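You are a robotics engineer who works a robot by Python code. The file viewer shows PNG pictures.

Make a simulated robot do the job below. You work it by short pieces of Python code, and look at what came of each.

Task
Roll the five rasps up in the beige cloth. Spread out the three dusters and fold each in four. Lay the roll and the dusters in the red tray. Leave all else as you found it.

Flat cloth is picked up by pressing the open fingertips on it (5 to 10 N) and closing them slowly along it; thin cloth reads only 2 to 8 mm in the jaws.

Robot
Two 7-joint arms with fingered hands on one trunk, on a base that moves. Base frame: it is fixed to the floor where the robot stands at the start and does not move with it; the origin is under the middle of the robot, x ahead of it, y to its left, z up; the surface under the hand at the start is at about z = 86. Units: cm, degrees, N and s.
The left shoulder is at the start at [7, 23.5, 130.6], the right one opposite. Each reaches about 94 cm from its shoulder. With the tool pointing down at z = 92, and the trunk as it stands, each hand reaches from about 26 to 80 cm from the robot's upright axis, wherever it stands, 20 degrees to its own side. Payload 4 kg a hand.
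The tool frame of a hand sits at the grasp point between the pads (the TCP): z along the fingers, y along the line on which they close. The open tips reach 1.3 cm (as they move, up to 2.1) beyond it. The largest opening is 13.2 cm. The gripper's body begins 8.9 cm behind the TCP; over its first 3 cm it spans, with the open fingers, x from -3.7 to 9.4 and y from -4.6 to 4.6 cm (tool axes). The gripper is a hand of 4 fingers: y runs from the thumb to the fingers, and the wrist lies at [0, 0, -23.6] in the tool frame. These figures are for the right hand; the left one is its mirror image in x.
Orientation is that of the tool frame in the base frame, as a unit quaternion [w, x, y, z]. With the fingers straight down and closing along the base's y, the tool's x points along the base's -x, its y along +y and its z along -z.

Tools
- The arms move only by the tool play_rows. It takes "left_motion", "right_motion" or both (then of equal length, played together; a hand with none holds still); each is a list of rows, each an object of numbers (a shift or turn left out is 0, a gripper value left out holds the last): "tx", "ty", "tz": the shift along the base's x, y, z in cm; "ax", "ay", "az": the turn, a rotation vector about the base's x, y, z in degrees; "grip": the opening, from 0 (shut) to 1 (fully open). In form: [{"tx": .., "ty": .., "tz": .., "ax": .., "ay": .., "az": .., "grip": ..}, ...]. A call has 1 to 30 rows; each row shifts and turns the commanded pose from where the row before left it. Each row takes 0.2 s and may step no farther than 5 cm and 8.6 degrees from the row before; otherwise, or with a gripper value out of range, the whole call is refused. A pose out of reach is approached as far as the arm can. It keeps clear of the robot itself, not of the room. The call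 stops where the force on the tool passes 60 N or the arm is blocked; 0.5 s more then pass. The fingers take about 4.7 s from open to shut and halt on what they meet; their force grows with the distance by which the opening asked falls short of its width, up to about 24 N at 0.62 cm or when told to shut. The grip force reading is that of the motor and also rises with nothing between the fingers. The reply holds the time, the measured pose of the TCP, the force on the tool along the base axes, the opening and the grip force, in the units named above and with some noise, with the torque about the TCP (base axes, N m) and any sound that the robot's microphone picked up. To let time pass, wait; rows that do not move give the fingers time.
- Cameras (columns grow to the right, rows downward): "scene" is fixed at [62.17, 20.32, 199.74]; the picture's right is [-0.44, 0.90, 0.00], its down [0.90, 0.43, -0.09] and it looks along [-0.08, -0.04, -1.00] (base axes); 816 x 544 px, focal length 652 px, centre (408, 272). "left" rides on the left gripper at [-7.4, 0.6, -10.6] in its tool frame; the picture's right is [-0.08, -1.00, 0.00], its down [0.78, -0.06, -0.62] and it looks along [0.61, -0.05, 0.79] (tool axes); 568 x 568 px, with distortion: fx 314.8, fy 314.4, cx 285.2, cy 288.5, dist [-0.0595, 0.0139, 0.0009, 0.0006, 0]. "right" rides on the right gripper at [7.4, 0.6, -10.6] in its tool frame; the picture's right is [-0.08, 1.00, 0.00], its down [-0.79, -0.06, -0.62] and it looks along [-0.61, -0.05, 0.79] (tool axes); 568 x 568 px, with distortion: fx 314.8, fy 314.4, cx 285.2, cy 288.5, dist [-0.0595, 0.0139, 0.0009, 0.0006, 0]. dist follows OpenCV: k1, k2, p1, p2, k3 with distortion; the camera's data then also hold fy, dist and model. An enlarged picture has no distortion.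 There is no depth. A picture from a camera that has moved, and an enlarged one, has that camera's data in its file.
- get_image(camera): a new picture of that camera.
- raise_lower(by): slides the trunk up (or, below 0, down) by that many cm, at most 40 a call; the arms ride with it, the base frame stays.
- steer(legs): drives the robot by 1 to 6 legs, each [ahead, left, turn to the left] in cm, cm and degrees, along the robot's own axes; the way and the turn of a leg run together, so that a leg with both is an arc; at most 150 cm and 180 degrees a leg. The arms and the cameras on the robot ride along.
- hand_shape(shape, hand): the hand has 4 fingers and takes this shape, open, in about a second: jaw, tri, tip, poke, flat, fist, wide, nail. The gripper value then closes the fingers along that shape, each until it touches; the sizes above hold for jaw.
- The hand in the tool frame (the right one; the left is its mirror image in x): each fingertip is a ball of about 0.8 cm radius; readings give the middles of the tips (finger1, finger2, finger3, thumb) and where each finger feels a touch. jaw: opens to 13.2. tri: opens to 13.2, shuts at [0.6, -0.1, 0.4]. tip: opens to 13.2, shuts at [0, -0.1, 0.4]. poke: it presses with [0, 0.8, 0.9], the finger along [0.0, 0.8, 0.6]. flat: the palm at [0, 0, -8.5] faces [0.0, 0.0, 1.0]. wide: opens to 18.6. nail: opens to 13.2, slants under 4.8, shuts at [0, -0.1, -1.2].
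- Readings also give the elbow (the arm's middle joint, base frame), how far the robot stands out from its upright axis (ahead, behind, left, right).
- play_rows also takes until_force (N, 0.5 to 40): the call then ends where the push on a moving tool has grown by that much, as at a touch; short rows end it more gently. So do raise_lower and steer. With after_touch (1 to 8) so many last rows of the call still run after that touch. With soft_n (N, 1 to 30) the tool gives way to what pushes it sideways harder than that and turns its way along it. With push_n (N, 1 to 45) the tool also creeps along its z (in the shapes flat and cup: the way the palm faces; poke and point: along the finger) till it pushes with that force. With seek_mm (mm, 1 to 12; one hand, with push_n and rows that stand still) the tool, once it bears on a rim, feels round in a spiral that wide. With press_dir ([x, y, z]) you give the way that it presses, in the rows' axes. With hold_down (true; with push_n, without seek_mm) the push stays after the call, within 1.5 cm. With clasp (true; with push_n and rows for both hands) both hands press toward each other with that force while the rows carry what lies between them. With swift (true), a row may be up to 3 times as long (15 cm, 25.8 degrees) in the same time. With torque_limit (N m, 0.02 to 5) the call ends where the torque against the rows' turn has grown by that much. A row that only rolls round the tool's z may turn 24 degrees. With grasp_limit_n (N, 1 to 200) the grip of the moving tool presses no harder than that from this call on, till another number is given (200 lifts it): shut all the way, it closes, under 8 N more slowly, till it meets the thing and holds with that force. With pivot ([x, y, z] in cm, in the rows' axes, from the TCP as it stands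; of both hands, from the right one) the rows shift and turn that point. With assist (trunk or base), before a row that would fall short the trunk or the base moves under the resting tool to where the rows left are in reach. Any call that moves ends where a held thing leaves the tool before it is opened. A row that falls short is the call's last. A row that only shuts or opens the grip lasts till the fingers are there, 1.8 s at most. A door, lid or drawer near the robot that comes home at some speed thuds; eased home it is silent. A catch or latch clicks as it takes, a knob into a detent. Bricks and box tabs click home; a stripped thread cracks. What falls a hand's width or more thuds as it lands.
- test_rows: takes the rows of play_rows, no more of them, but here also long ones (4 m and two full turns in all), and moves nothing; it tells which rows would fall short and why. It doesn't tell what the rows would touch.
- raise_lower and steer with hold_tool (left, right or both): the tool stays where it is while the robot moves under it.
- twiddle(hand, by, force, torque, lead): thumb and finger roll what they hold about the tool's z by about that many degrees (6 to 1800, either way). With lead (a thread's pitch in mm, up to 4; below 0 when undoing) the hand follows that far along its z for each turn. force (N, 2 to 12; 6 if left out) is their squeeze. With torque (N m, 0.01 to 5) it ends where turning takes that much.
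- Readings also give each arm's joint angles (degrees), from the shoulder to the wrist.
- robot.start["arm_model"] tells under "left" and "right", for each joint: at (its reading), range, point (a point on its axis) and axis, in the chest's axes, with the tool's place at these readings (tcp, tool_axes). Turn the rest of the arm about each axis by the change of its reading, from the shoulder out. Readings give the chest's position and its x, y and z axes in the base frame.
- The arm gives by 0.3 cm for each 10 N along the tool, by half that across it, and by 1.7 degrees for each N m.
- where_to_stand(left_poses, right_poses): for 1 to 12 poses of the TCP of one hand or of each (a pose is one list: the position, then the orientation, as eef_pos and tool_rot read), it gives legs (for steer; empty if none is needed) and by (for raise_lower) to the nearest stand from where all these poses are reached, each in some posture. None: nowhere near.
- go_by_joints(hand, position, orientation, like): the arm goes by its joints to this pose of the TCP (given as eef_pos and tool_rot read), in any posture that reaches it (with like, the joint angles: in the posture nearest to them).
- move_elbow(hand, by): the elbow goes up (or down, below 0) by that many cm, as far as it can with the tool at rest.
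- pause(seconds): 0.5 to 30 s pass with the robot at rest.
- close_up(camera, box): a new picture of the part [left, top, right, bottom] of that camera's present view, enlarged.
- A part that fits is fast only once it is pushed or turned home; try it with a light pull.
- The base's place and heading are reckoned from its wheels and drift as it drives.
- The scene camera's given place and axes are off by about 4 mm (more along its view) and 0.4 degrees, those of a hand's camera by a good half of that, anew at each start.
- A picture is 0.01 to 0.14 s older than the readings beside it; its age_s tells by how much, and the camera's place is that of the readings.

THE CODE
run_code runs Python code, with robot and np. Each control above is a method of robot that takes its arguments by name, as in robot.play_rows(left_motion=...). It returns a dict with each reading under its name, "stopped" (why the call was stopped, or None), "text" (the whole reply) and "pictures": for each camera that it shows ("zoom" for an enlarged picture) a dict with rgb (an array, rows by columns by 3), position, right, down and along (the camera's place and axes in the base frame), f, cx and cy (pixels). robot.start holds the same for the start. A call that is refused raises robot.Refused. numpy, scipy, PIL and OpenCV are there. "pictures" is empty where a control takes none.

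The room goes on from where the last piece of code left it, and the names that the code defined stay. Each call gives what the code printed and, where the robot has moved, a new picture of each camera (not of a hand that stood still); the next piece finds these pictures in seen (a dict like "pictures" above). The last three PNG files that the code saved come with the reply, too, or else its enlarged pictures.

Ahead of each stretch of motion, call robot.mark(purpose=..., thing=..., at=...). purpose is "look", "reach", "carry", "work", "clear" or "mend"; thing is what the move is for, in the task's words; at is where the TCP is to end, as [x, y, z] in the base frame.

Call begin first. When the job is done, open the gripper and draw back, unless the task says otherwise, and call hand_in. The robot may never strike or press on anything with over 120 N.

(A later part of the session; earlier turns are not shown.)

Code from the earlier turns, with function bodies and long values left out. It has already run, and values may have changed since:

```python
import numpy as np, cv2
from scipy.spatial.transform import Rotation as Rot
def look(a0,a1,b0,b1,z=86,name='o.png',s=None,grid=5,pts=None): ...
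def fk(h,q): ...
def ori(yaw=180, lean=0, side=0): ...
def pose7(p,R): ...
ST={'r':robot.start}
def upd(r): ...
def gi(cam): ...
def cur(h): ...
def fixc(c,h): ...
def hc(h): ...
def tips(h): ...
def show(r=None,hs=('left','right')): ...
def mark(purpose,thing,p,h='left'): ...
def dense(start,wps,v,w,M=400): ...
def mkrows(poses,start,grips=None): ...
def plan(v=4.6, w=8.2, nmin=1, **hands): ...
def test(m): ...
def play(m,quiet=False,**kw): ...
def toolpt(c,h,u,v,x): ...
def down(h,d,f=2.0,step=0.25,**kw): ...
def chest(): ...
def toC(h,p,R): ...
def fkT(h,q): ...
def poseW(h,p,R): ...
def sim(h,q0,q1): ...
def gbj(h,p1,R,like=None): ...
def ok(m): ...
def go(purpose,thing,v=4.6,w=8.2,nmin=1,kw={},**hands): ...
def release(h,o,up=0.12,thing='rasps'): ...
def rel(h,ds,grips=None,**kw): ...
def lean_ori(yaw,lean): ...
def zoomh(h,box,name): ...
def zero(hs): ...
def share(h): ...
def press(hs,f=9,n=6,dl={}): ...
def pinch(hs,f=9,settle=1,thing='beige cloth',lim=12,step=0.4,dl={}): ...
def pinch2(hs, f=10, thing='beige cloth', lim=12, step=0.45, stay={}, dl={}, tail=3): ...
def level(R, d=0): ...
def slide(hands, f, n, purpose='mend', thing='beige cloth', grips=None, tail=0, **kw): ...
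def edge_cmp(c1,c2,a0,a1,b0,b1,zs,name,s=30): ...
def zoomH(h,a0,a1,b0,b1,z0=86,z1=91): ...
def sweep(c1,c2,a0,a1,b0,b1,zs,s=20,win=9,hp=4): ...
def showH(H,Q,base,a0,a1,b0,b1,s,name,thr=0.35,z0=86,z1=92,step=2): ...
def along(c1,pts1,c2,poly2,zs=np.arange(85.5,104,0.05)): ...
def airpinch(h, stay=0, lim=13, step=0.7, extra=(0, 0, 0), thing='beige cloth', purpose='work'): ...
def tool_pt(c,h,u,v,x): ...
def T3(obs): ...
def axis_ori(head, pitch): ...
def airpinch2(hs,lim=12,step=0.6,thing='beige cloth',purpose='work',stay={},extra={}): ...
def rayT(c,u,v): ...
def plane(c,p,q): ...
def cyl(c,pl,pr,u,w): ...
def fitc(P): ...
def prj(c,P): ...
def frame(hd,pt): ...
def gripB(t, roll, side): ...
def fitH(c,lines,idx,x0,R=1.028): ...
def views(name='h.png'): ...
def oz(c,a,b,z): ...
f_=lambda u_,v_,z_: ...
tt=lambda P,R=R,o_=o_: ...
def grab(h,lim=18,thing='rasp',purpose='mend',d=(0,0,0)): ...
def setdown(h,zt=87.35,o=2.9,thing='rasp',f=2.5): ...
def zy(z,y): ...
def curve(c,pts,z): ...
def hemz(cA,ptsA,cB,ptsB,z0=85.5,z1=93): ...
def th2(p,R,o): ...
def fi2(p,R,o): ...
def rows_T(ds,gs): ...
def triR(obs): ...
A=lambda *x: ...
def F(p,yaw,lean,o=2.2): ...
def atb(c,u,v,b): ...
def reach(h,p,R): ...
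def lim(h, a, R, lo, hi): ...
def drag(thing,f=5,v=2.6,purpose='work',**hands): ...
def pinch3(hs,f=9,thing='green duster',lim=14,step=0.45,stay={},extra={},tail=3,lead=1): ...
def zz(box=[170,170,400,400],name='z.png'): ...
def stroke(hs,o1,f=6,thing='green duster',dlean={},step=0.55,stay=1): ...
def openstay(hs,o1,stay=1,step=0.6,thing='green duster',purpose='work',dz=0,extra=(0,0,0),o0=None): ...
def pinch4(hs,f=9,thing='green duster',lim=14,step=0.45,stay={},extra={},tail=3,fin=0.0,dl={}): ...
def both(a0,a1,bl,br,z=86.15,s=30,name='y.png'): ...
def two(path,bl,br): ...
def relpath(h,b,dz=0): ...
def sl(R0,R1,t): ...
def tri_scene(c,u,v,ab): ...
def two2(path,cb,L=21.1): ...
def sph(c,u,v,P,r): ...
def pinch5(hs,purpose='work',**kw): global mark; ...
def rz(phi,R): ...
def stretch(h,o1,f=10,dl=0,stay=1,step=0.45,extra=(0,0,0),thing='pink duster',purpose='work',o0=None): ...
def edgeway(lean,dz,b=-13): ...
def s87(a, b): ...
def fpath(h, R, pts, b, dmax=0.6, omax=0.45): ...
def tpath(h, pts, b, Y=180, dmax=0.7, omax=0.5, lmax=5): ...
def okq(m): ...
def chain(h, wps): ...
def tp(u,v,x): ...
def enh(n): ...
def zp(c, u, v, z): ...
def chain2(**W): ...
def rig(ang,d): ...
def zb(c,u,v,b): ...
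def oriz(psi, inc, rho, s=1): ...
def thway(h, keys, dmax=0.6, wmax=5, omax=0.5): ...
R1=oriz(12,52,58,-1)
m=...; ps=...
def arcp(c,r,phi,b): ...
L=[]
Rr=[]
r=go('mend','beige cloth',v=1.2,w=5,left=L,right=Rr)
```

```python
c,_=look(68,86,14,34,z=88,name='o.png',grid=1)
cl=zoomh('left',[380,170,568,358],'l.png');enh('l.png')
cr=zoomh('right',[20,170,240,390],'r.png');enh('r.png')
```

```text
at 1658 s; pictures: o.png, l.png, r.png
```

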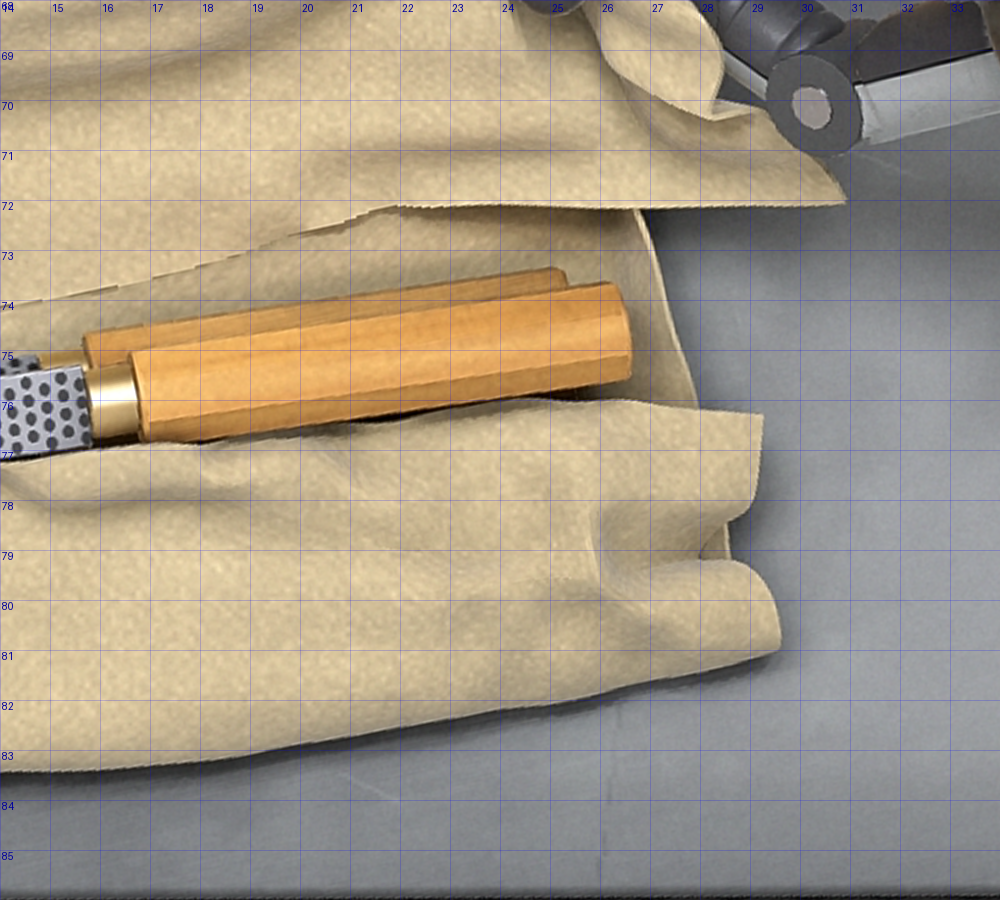

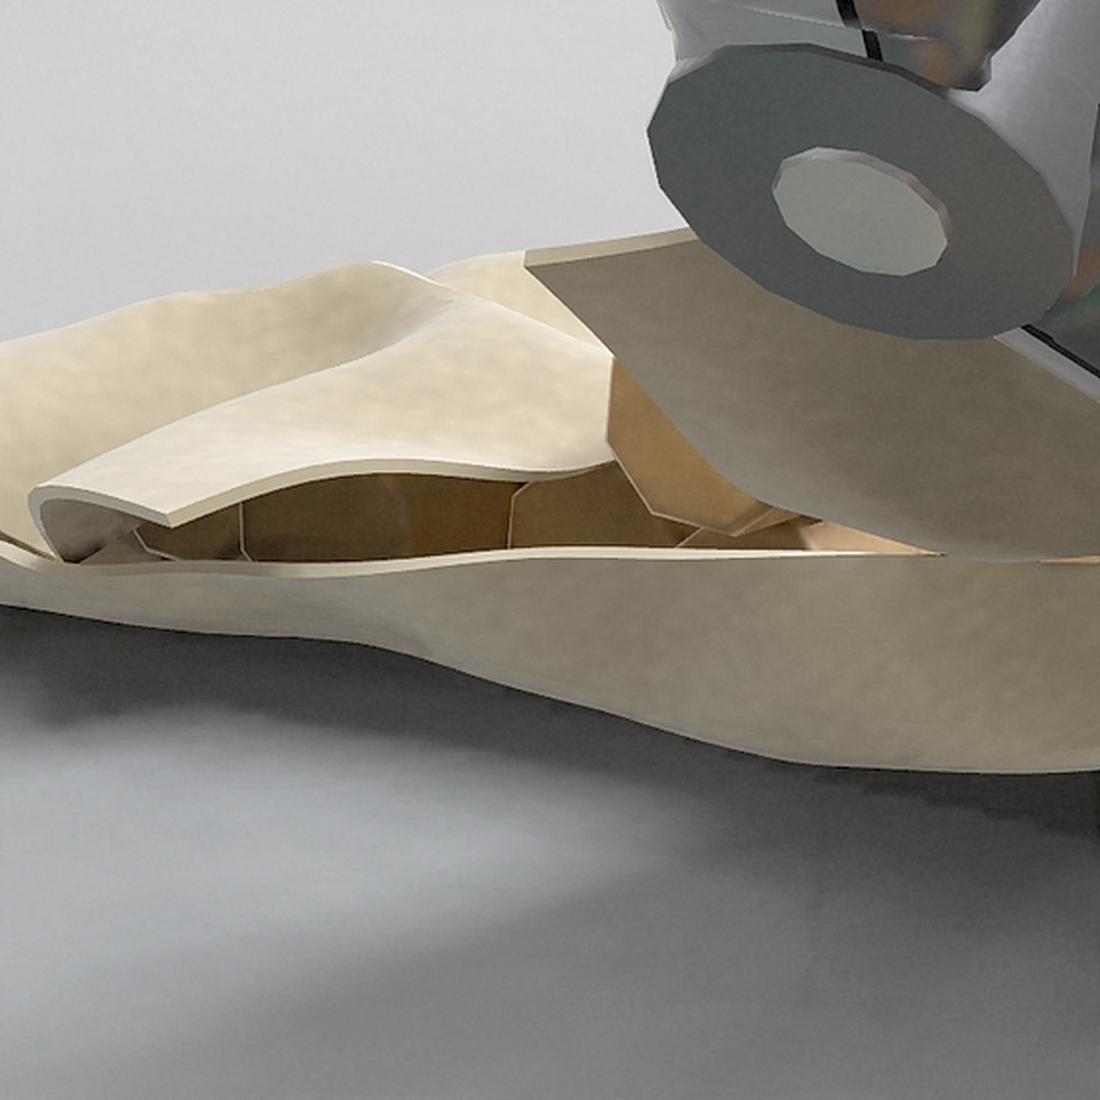

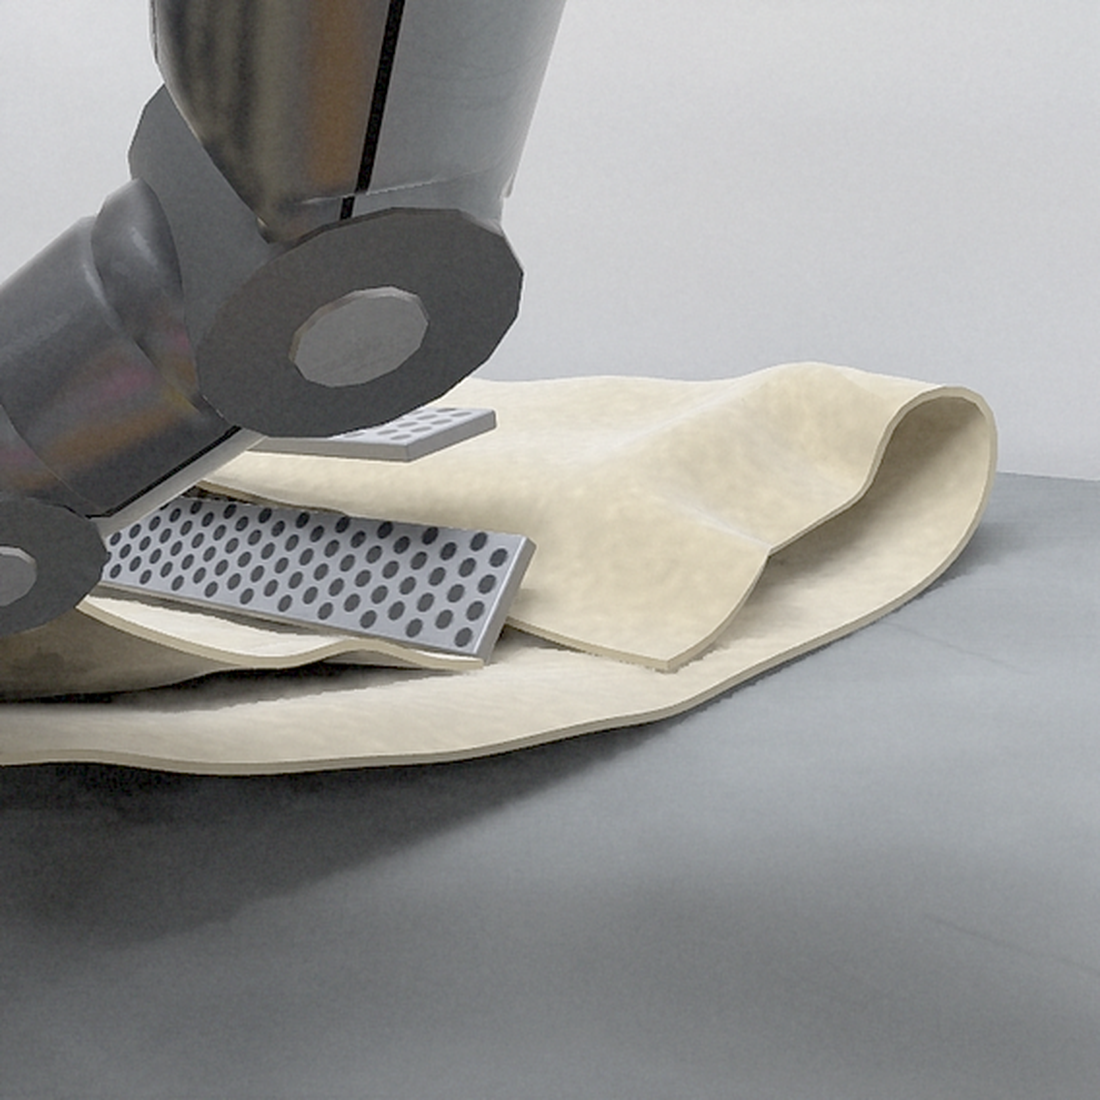

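```python
RL=oriz(5,42,20,-1);RR=oriz(5,42,20,1)
L=[(np.array([64.6,25.5,89.2]),RL,None),(np.array([57.4,25.4,89.2]),RL,None)]
Rr=[(np.array([66.5,4.0,89.2]),RR,None),(np.array([58.0,4.0,89.2]),RR,None)]
r=go('mend','beige cloth',v=0.8,w=5,left=L,right=Rr)
c,_=look(48,88,-4,36,z=88,name='o.png',grid=2)
l_,r_=views()
```

```text
t 1661.8 stopped None chest [ 13.02  10.98 130.47]
  left T [57.41 25.47 89.21] y [-0.91 -0.34  0.23] z [ 0.06 -0.66 -0.75] F [ 0.35 -1.11 -0.4 ] open 0.0 gf 5.7 q [ 65.  66. -92. 113. -40.  10. -24.]
  right T [58.03  4.   89.24] y [-0.91  0.33  0.23] z [ 0.06  0.67 -0.74] F [0.65 0.15 0.9 ] open 0.0 gf 12.9 q [ 63.  53. -89. 114. -40.  -1. -15.]
  >> left joints allow a turn about the tool's z of: [150.0, -200.0] | right joints allow a turn about the tool's z of: [190.0, -160.0]
at 1662 s; pictures: scene, right, left, o.png, h.png
```

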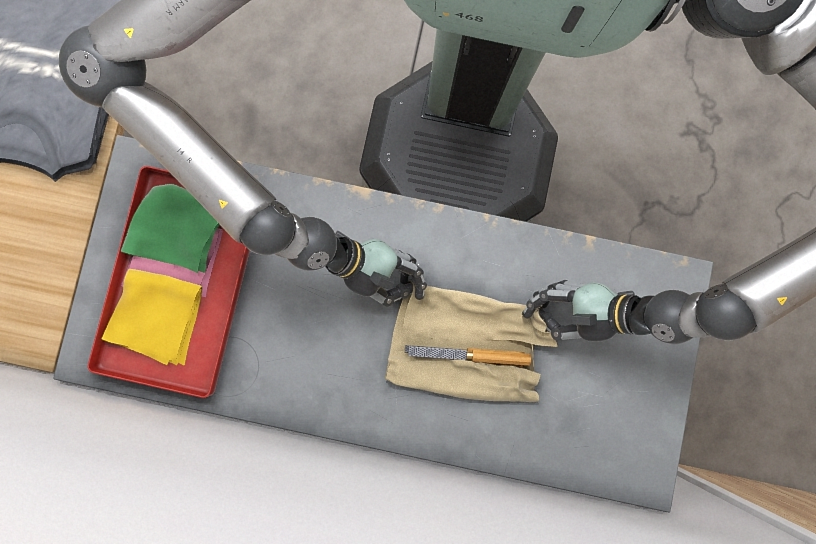

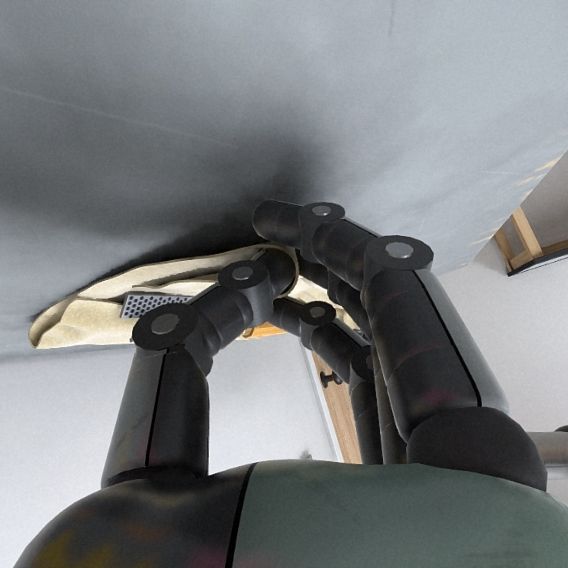

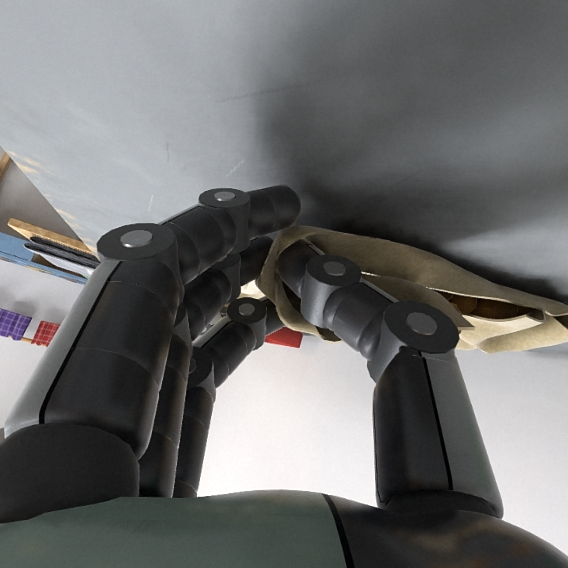

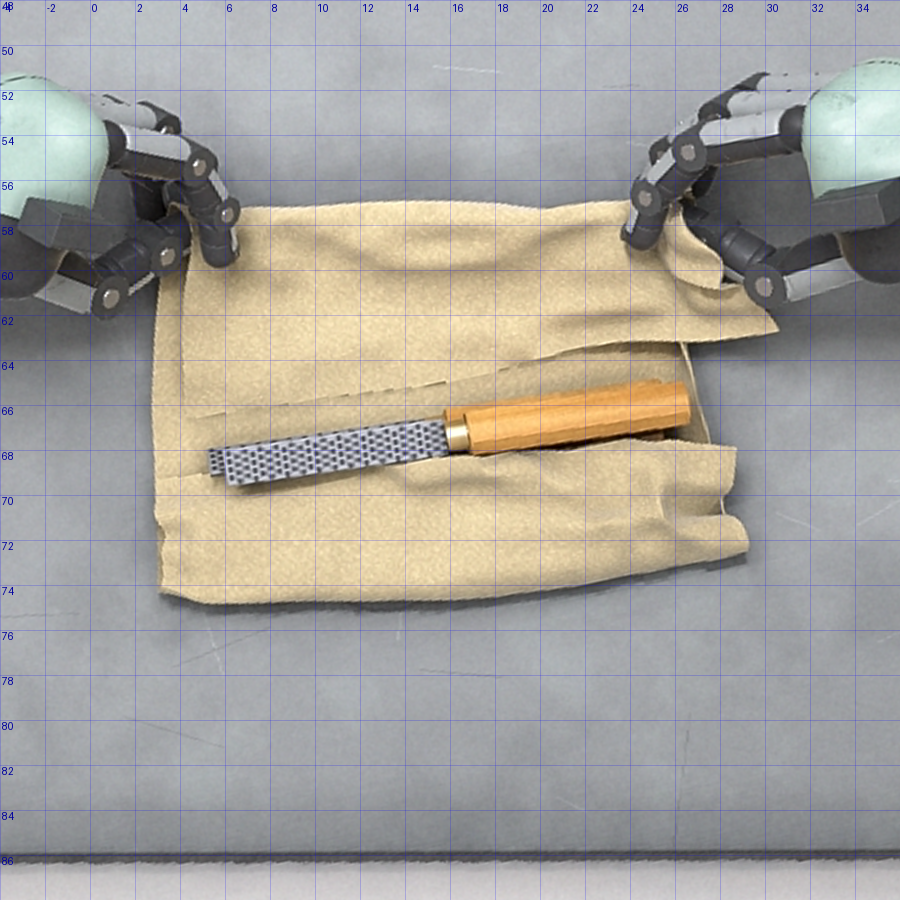

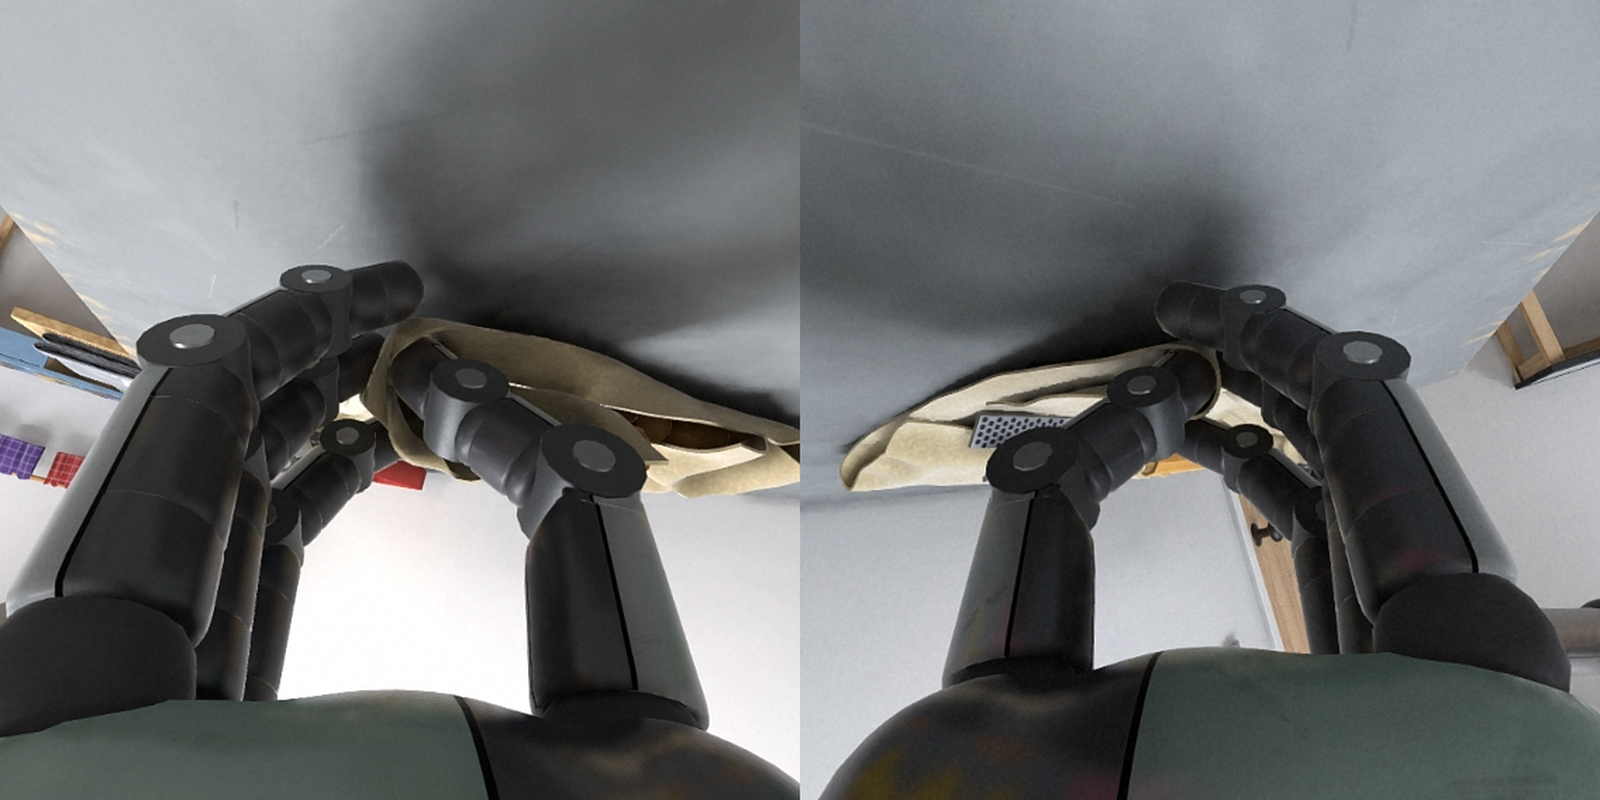

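```python
def thway2(KL,KR,n):
    # both hands, the same number of rows per key
    m={};P={}
    for h,keys in (('left',KL),('right',KR)):
        if keys is None: continue
        p0,R0=cur(h);K=[(tips(h)[3],R0,max(0.0,ST['r'][h+'_opening']))]+list(keys);poses=[];g=[]
        for k0,k1,nn in zip(K[:-1],K[1:],n):
            rv=Rot.from_matrix(k1[1]@k0[1].T).as_rotvec()
            for i in range(1,nn+1):
                u=i/nn;R=Rot.from_rotvec(rv*u).as_matrix()@k0[1];o=k0[2]+(k1[2]-k0[2])*u
                poses.append((th2(np.array(k0[0])+(np.array(k1[0])-k0[0])*u,R,o),R));g.append(float(max(o,1.3)) if o>0.25 else None)
        m[h+'_motion']=mkrows(poses,cur(h),g);P[h]=poses
    return m,P
print(tips('left'),tips('right'))
KL=[((58.3,25.6,88.9),oriz(5,44,30,-1),2.0),((57.8,24.6,89.2),oriz(3,48,48,-1),4.0),((53.0,24.2,89.2),oriz(0,48,48,-1),4.0)]
KR=[((58.8,4.2,88.9),oriz(5,44,30,1),2.0),((58.2,5.3,89.2),oriz(3,48,48,1),4.0),((53.0,5.7,89.2),oriz(0,48,48,1),4.0)]
m,P=thway2(KL,KR,[4,4,6]);print(ok(m))
mark('mend','beige cloth',P['left'][-1][0],'left');r=play(m)
c,_=look(42,82,-4,36,z=88,name='o.png',grid=2)
l_,r_=views()
```

```text
[[56.23 26.63 87.53]
 [56.63 24.63 88.86]
 [58.72 23.7  90.28]
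 [57.98 25.39 88.78]] [[57.58  2.39 87.64]
 [57.23  4.81 88.85]
 [59.56  5.39 90.43]
 [58.62  4.03 88.8 ]]
True
t 1665.0 stopped None chest [ 12.93  10.98 130.38]
  left T [50.97 23.05 91.09] y [-0.67 -0.5   0.55] z [ 0.   -0.74 -0.67] F [-0.34 -0.12 -0.2 ] open 4.05 gf 0.1 q [ 61.  72. -92. 122. -35.  12.   1.]
  right T [50.98  6.83 91.14] y [-0.66  0.5   0.55] z [ 0.    0.74 -0.67] F [-0.14 -0.58  0.9 ] open 3.98 gf 0.0 q [ 57.  56. -86. 123. -37.  -2.  11.]
  >> left joints allow a turn about the tool's z of: [170.0, -170.0] | right joints allow a turn about the tool's z of: [160.0, -190.0]
at 1665 s; pictures: scene, right, left, o.png, h.png
```

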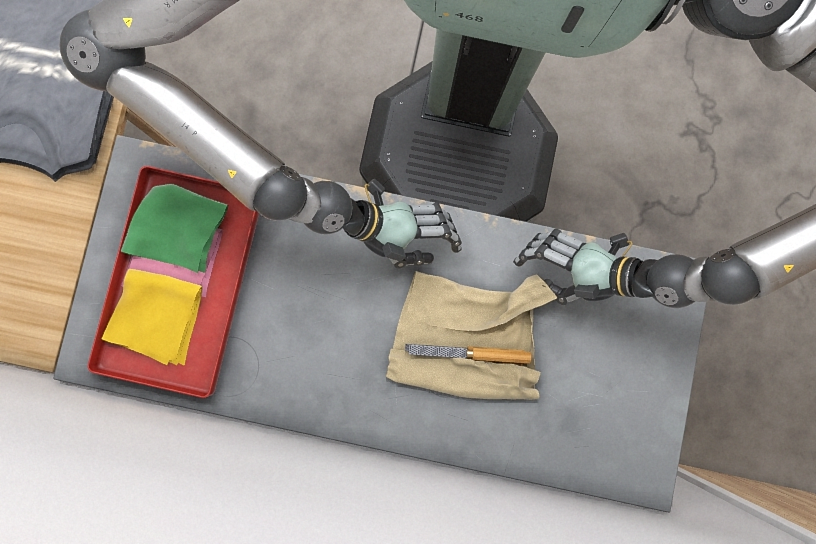

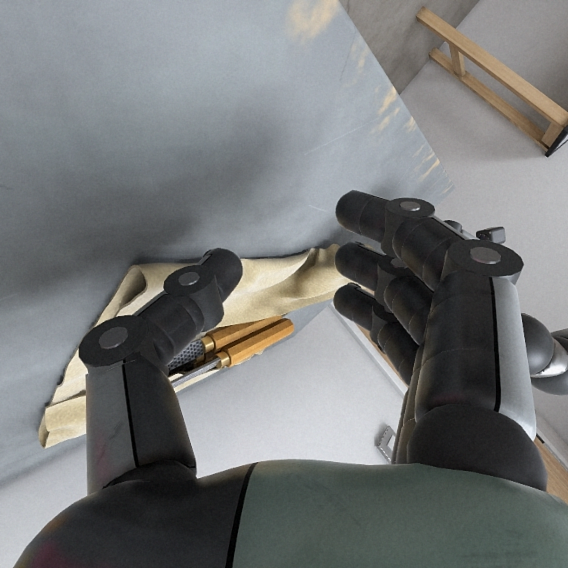

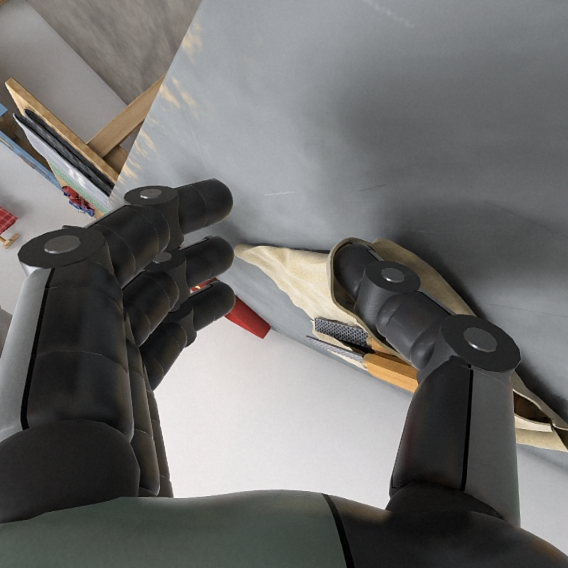

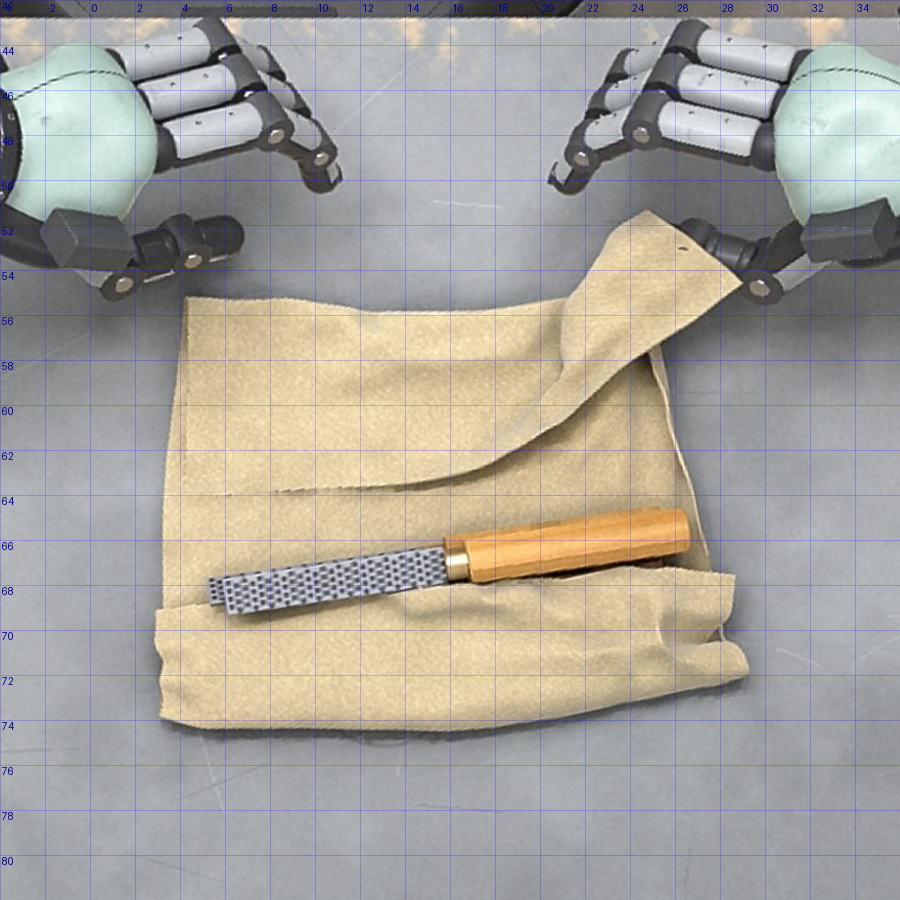

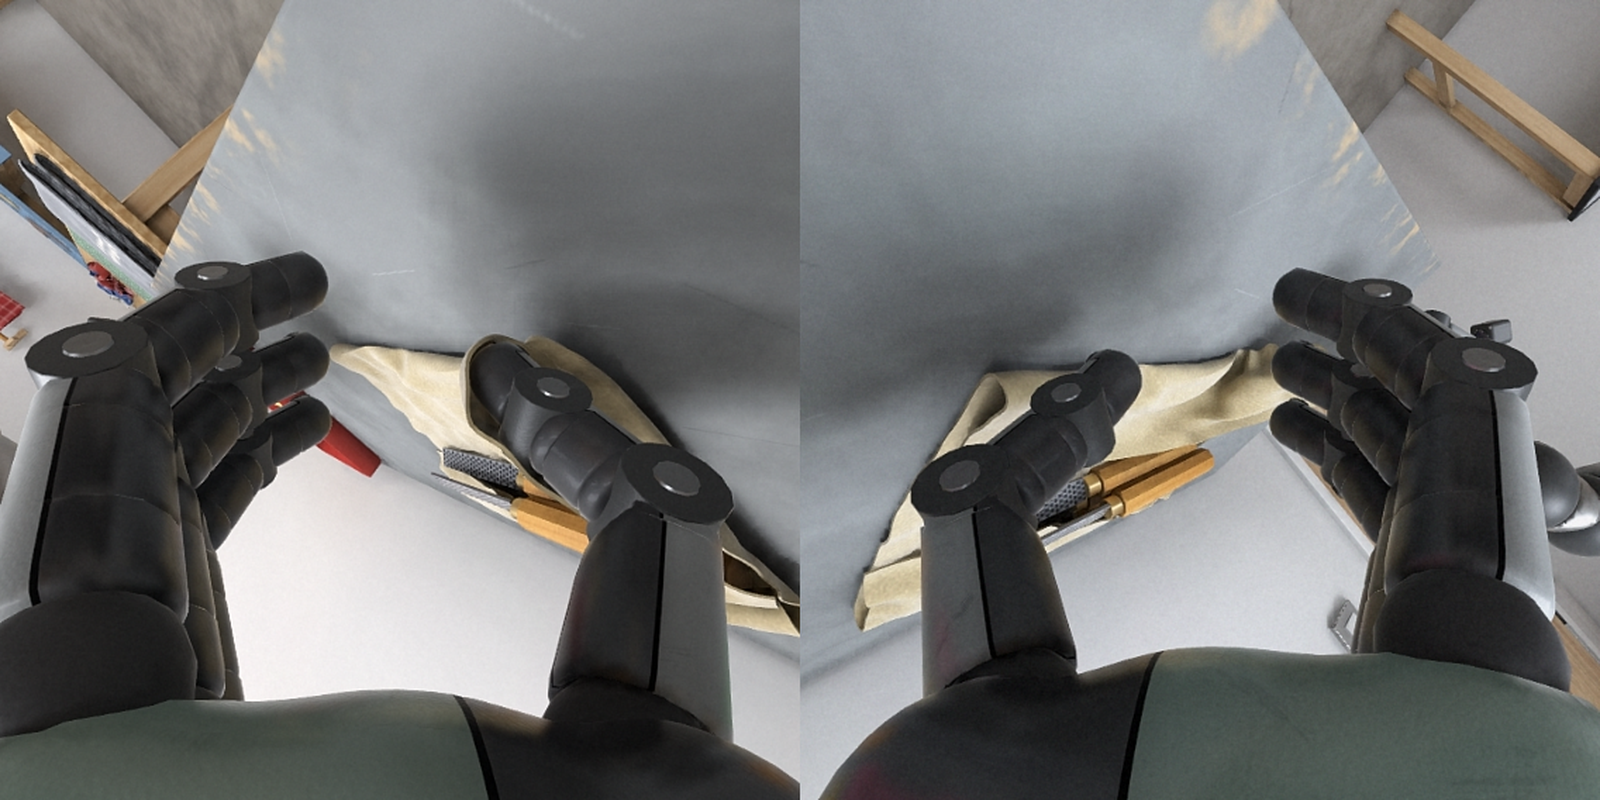

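```python
r=airpinch2(['left'],13,0.6,'beige cloth','mend',stay={'left':1})
p,R=cur('left');print(p)
r=go('mend','beige cloth',v=1.5,w=6,left=[(np.array([52.3,23.5,92.0]),oriz(0,46,30,-1),None),(np.array([53.2,23.5,93.5]),oriz(0,44,10,-1),None)])
c,_=look(42,82,-4,36,z=88,name='o.png',grid=2)
l_,r_=views()
```

```text
t 1667.3 stopped None chest [ 12.96  10.97 130.38]
  left T [52.19 24.03 90.11] y [-0.67 -0.5   0.55] z [ 0.   -0.74 -0.67] F [-0.75 -0.13 -0.1 ] open 0.0 gf 0.1 q [ 61.  71. -92. 119. -36.  14.  -1.]
  >> left_mean force: [-0.52, -0.27, -0.23] | right_mean force: [0.23, -0.74, 0.84] | left joints allow a turn about the tool's z of: [170.0, -170.0]
left [[-2.24, 0.33, 0.61], [0.03, 0.88, 0.49], [2.29, 0.28, 0.65], [0.04, -0.98, 0.39]]
[52.19 24.03 90.11]
t 1669.7 stopped None chest [ 12.97  10.97 130.45]
  left T [53.24 23.44 93.5 ] y [-0.99 -0.12  0.12] z [-0.   -0.69 -0.72] F [-0.75 -0.13 -0.4 ] open 0.0 gf 12.3 q [ 69.  70. -93. 122. -42.  12. -32.]
  >> left joints allow a turn about the tool's z of: [140.0, -200.0]
at 1670 s; pictures: scene, left, o.png, h.png
```

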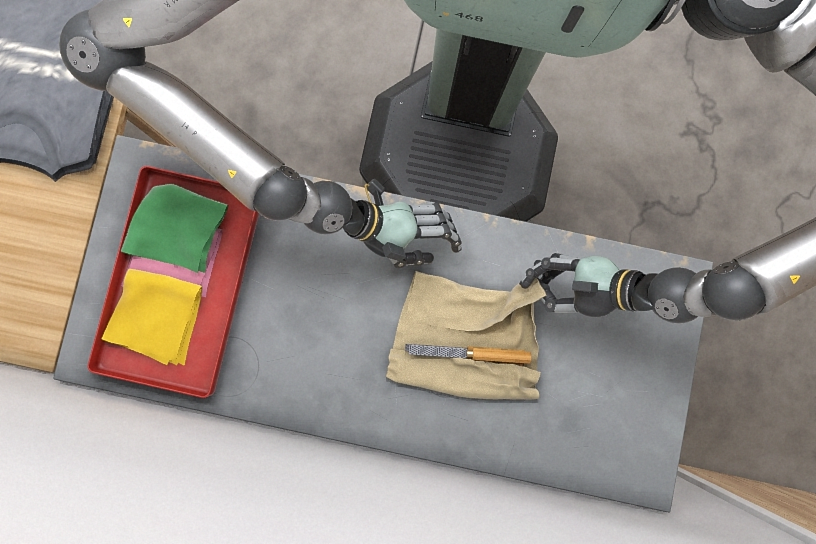

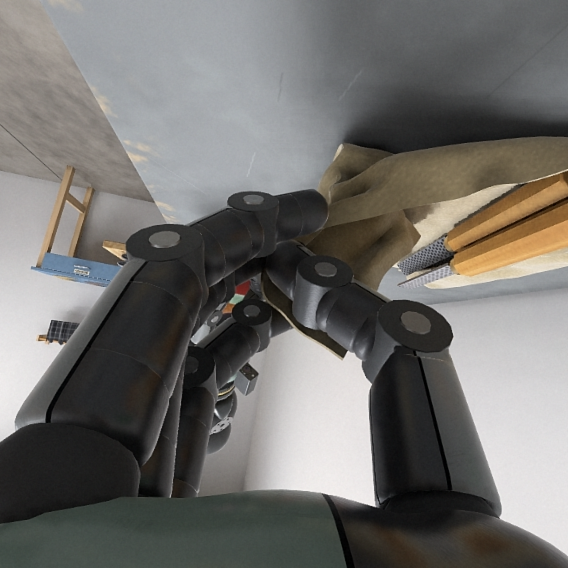

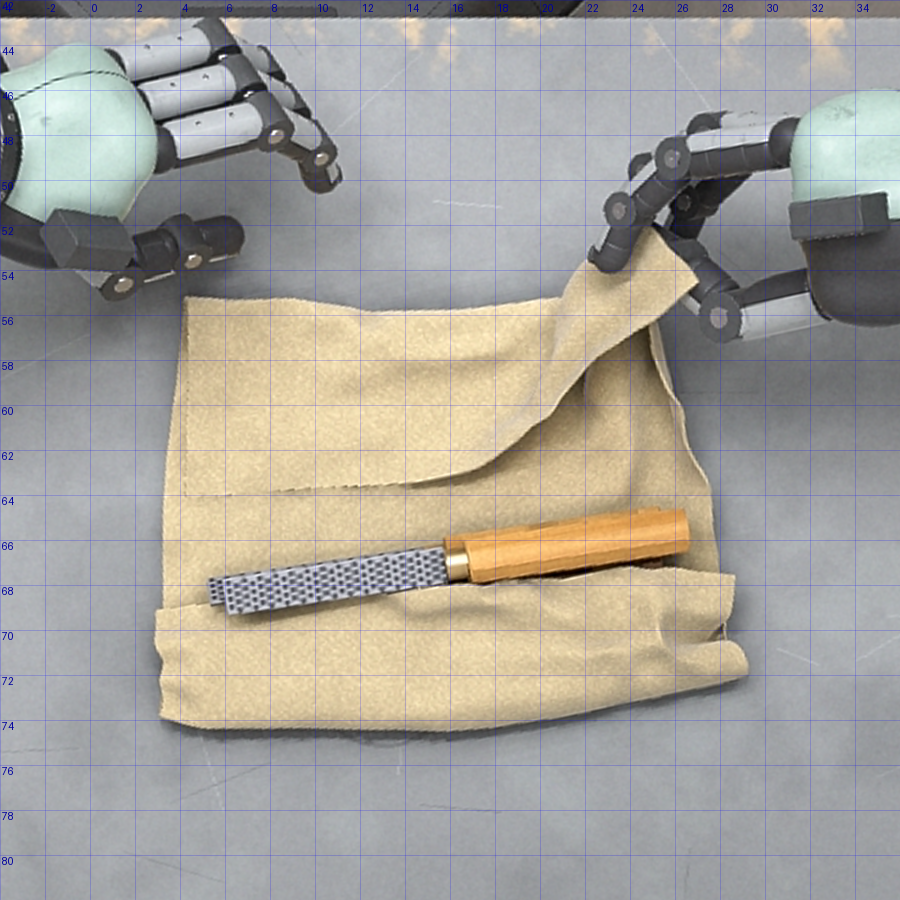

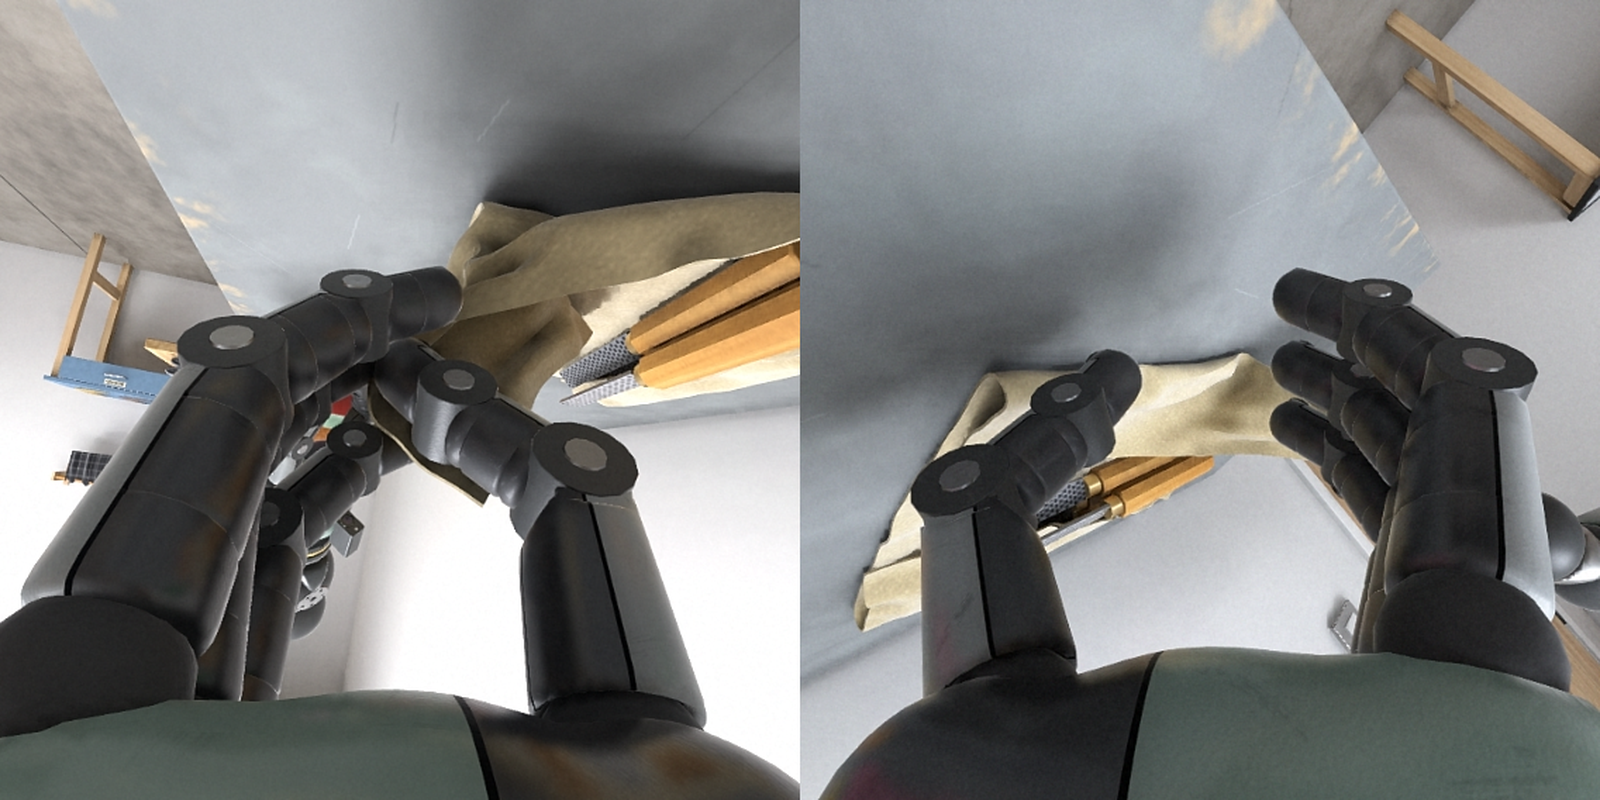

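```python
L=[(np.array([55.5,24.3,96.3]),oriz(0,44,10,-1),None),(np.array([58.3,25.3,98.8]),oriz(0,44,10,-1),None)]
Rr=[(np.array([55.5,6.0,93.0]),oriz(0,38,25,1),4.5),(np.array([62.0,6.0,91.8]),oriz(0,25,5,1),4.5)]
r=go('mend','beige cloth',v=2.0,w=6,left=L,right=Rr)
c,_=look(46,80,-4,32,z=88,name='o.png',grid=2)
cr=zoomh('right',[100,100,468,468],'r.png');enh('r.png')
```

```text
t 1672.4 stopped None chest [ 13.06  11.02 130.48]
  left T [58.32 25.36 98.75] y [-0.98 -0.12  0.12] z [-0.   -0.69 -0.72] F [-0.75 -0.13 -0.5 ] open 0.0 gf 13.1 q [ 76.  68. -88. 117. -49.  20. -30.]
  right T [62.06  6.   91.74] y [-1.    0.07  0.04] z [-0.    0.42 -0.91] F [-0.16 -0.68  0.9 ] open 4.4 gf 0.1 q [ 78.  36. -92. 104. -61.  -1. -20.]
  >> left joints allow a turn about the tool's z of: [140.0, -200.0] | right joints allow a turn about the tool's z of: [200.0, -160.0]
at 1672 s; pictures: scene, right, left, o.png, r.png
```

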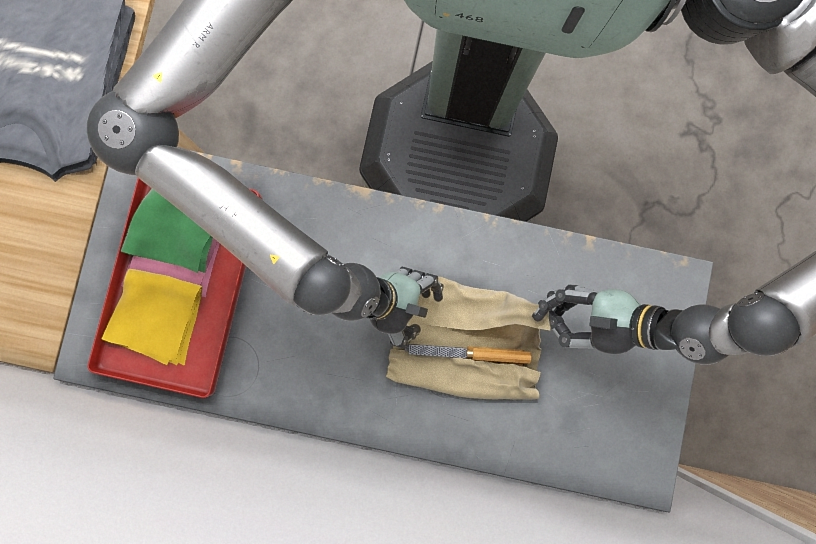

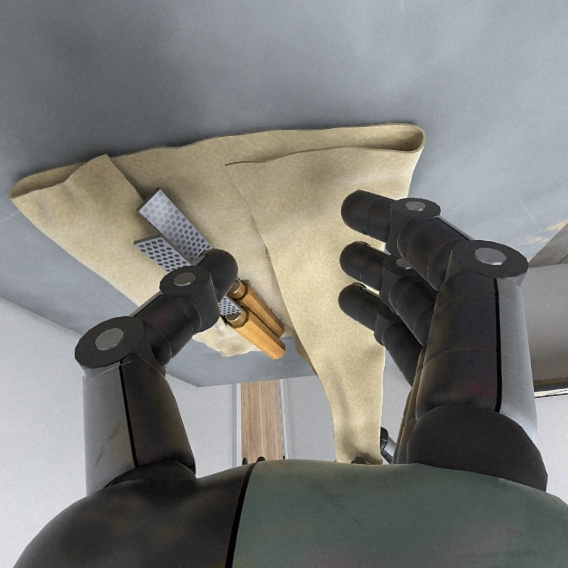

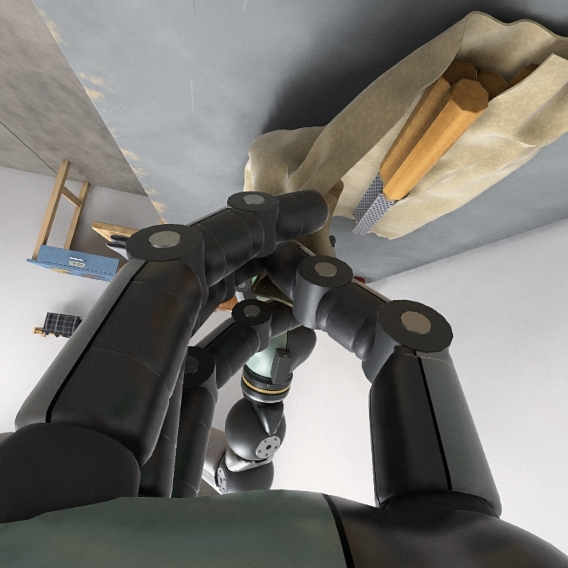

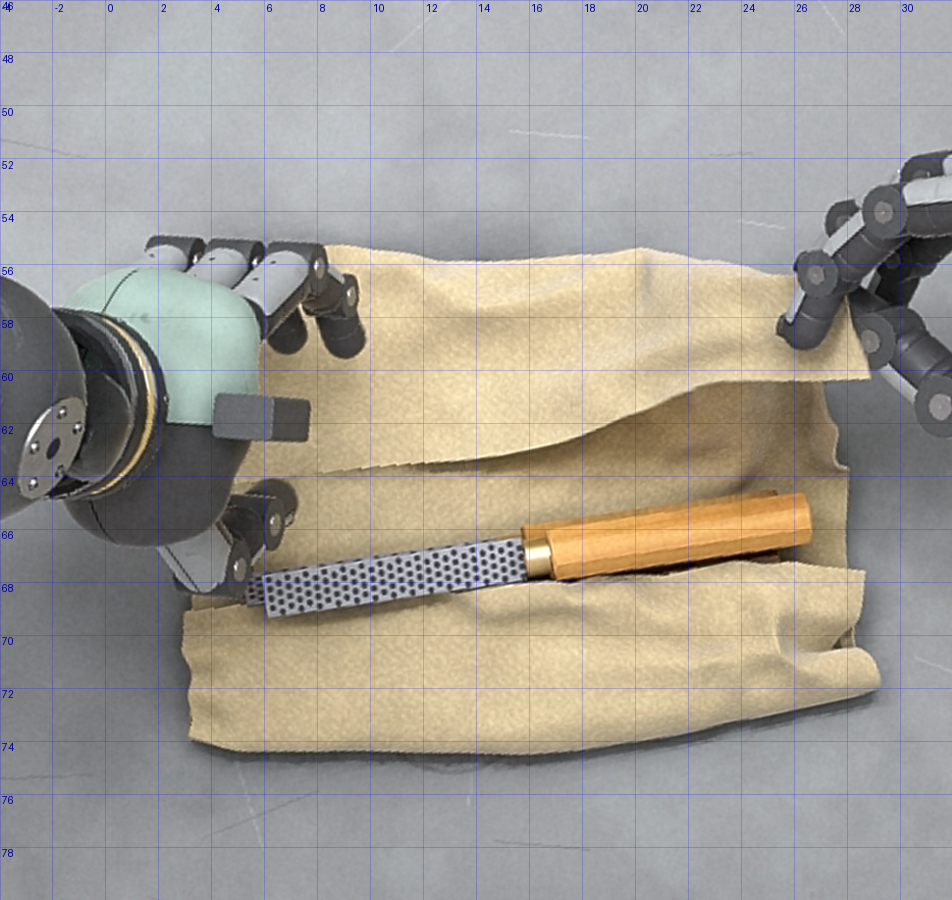

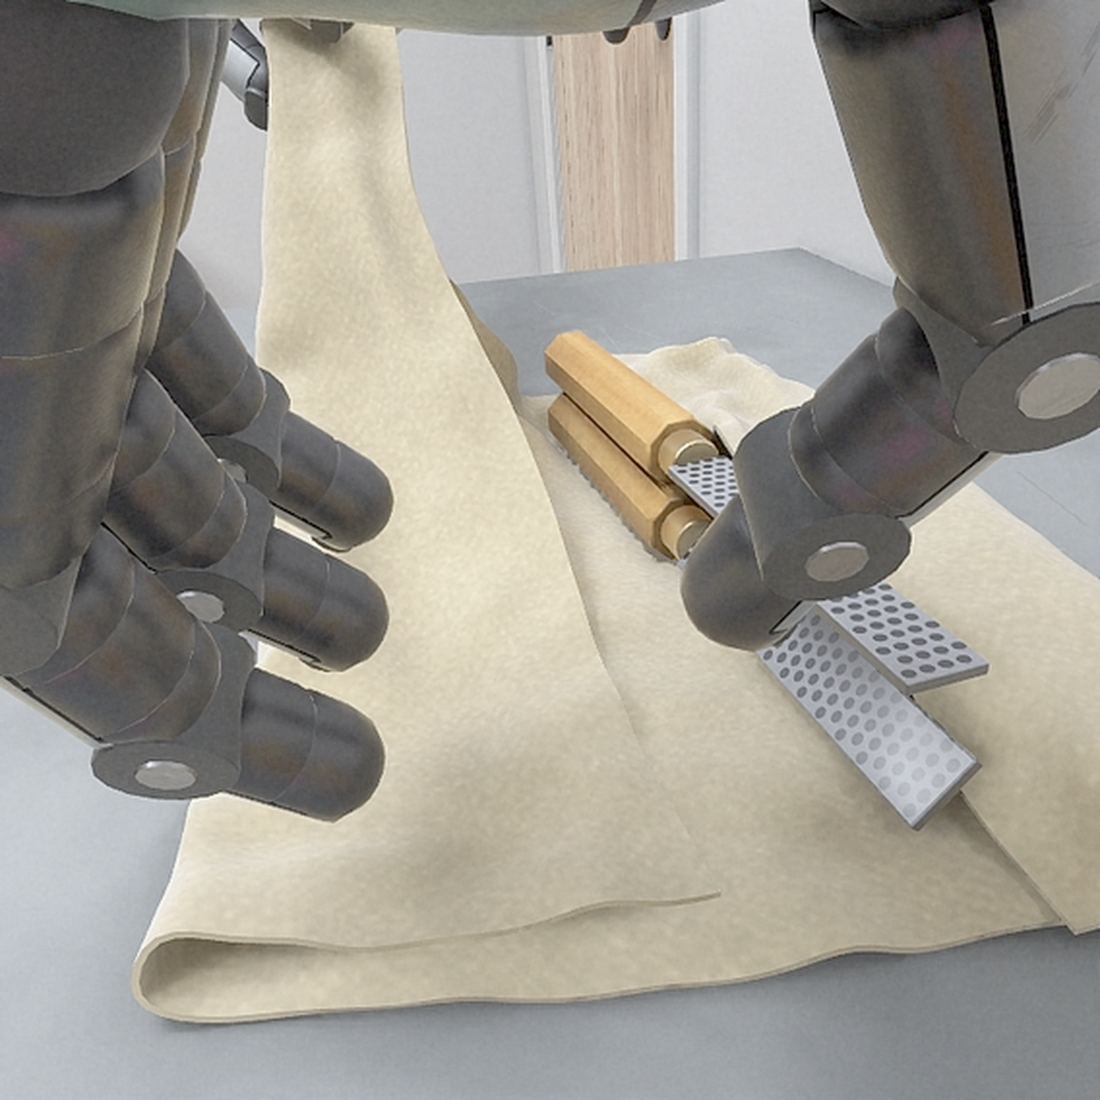

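```python
print(zp(cr,720,895,86.5),zp(cr,640,750,86.5),zp(cr,150,980,86.8),zp(cr,1075,932,86.5),zp(cr,915,828,86.4))
```

```text
[64.3  4.5 86.5] [63.9  8.1 86.5] [55.6  4.4 86.8] [69.1  2.8 86.5] [68.   5.2 86.4]
at 1672 s; pictures: none, as the robot has not moved
```

```python
Rt=ori(180,-7,6)
p1=th2(A(62.7,5.5,87.7),Rt,4.4);print(p1)
r=go('mend','beige cloth',v=2.0,w=7,right=[(p1+np.array([0,0,1.2]),Rt,None),(p1,Rt,None)])
r=rel('right',[(0,0,-0.15)]*7,until_force=1.0);print(tips('right'))
cr=zoomh('right',[100,100,468,468],'r.png');enh('r.png')
```

```text
[59.62  5.44 88.48]
t 1674.7 stopped None chest [ 13.06  11.06 130.57]
  right T [59.6   5.44 88.52] y [-0.99 -0.01  0.12] z [-0.12  0.11 -0.99] F [-0.55 -0.59  0.2 ] open 4.4 gf 0.1 q [  88.   20. -107.   96.  -69.    4.  -14.]
  >> right joints allow a turn about the tool's z of: [190.0, -170.0]
t 1675.6 stopped stopped in row 2 (right hand): the force on the tool changed by as much as was asked; the commanded pose now lies on the row's line, as far along as the tool got chest [ 13.07  11.07 130.57]
  right T [59.71  5.35 88.49] y [-0.99 -0.01  0.12] z [-0.12  0.11 -0.99] F [-0.14 -0.17  0.7 ] open 4.4 gf 0.1 q [  88.   20. -107.   96.  -69.    4.  -14.]
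  >> right joints allow a turn about the tool's z of: [190.0, -170.0] | stopped in row 2 (right hand): the force on the tool changed by as much as was asked; the commanded pose now lies on the row's line, as far along as the tool got
[[56.67  3.09 88.15]
 [56.7   5.41 88.42]
 [56.7   7.68 88.63]
 [62.81  5.39 87.72]]
at 1676 s; pictures: scene, right, r.png
```

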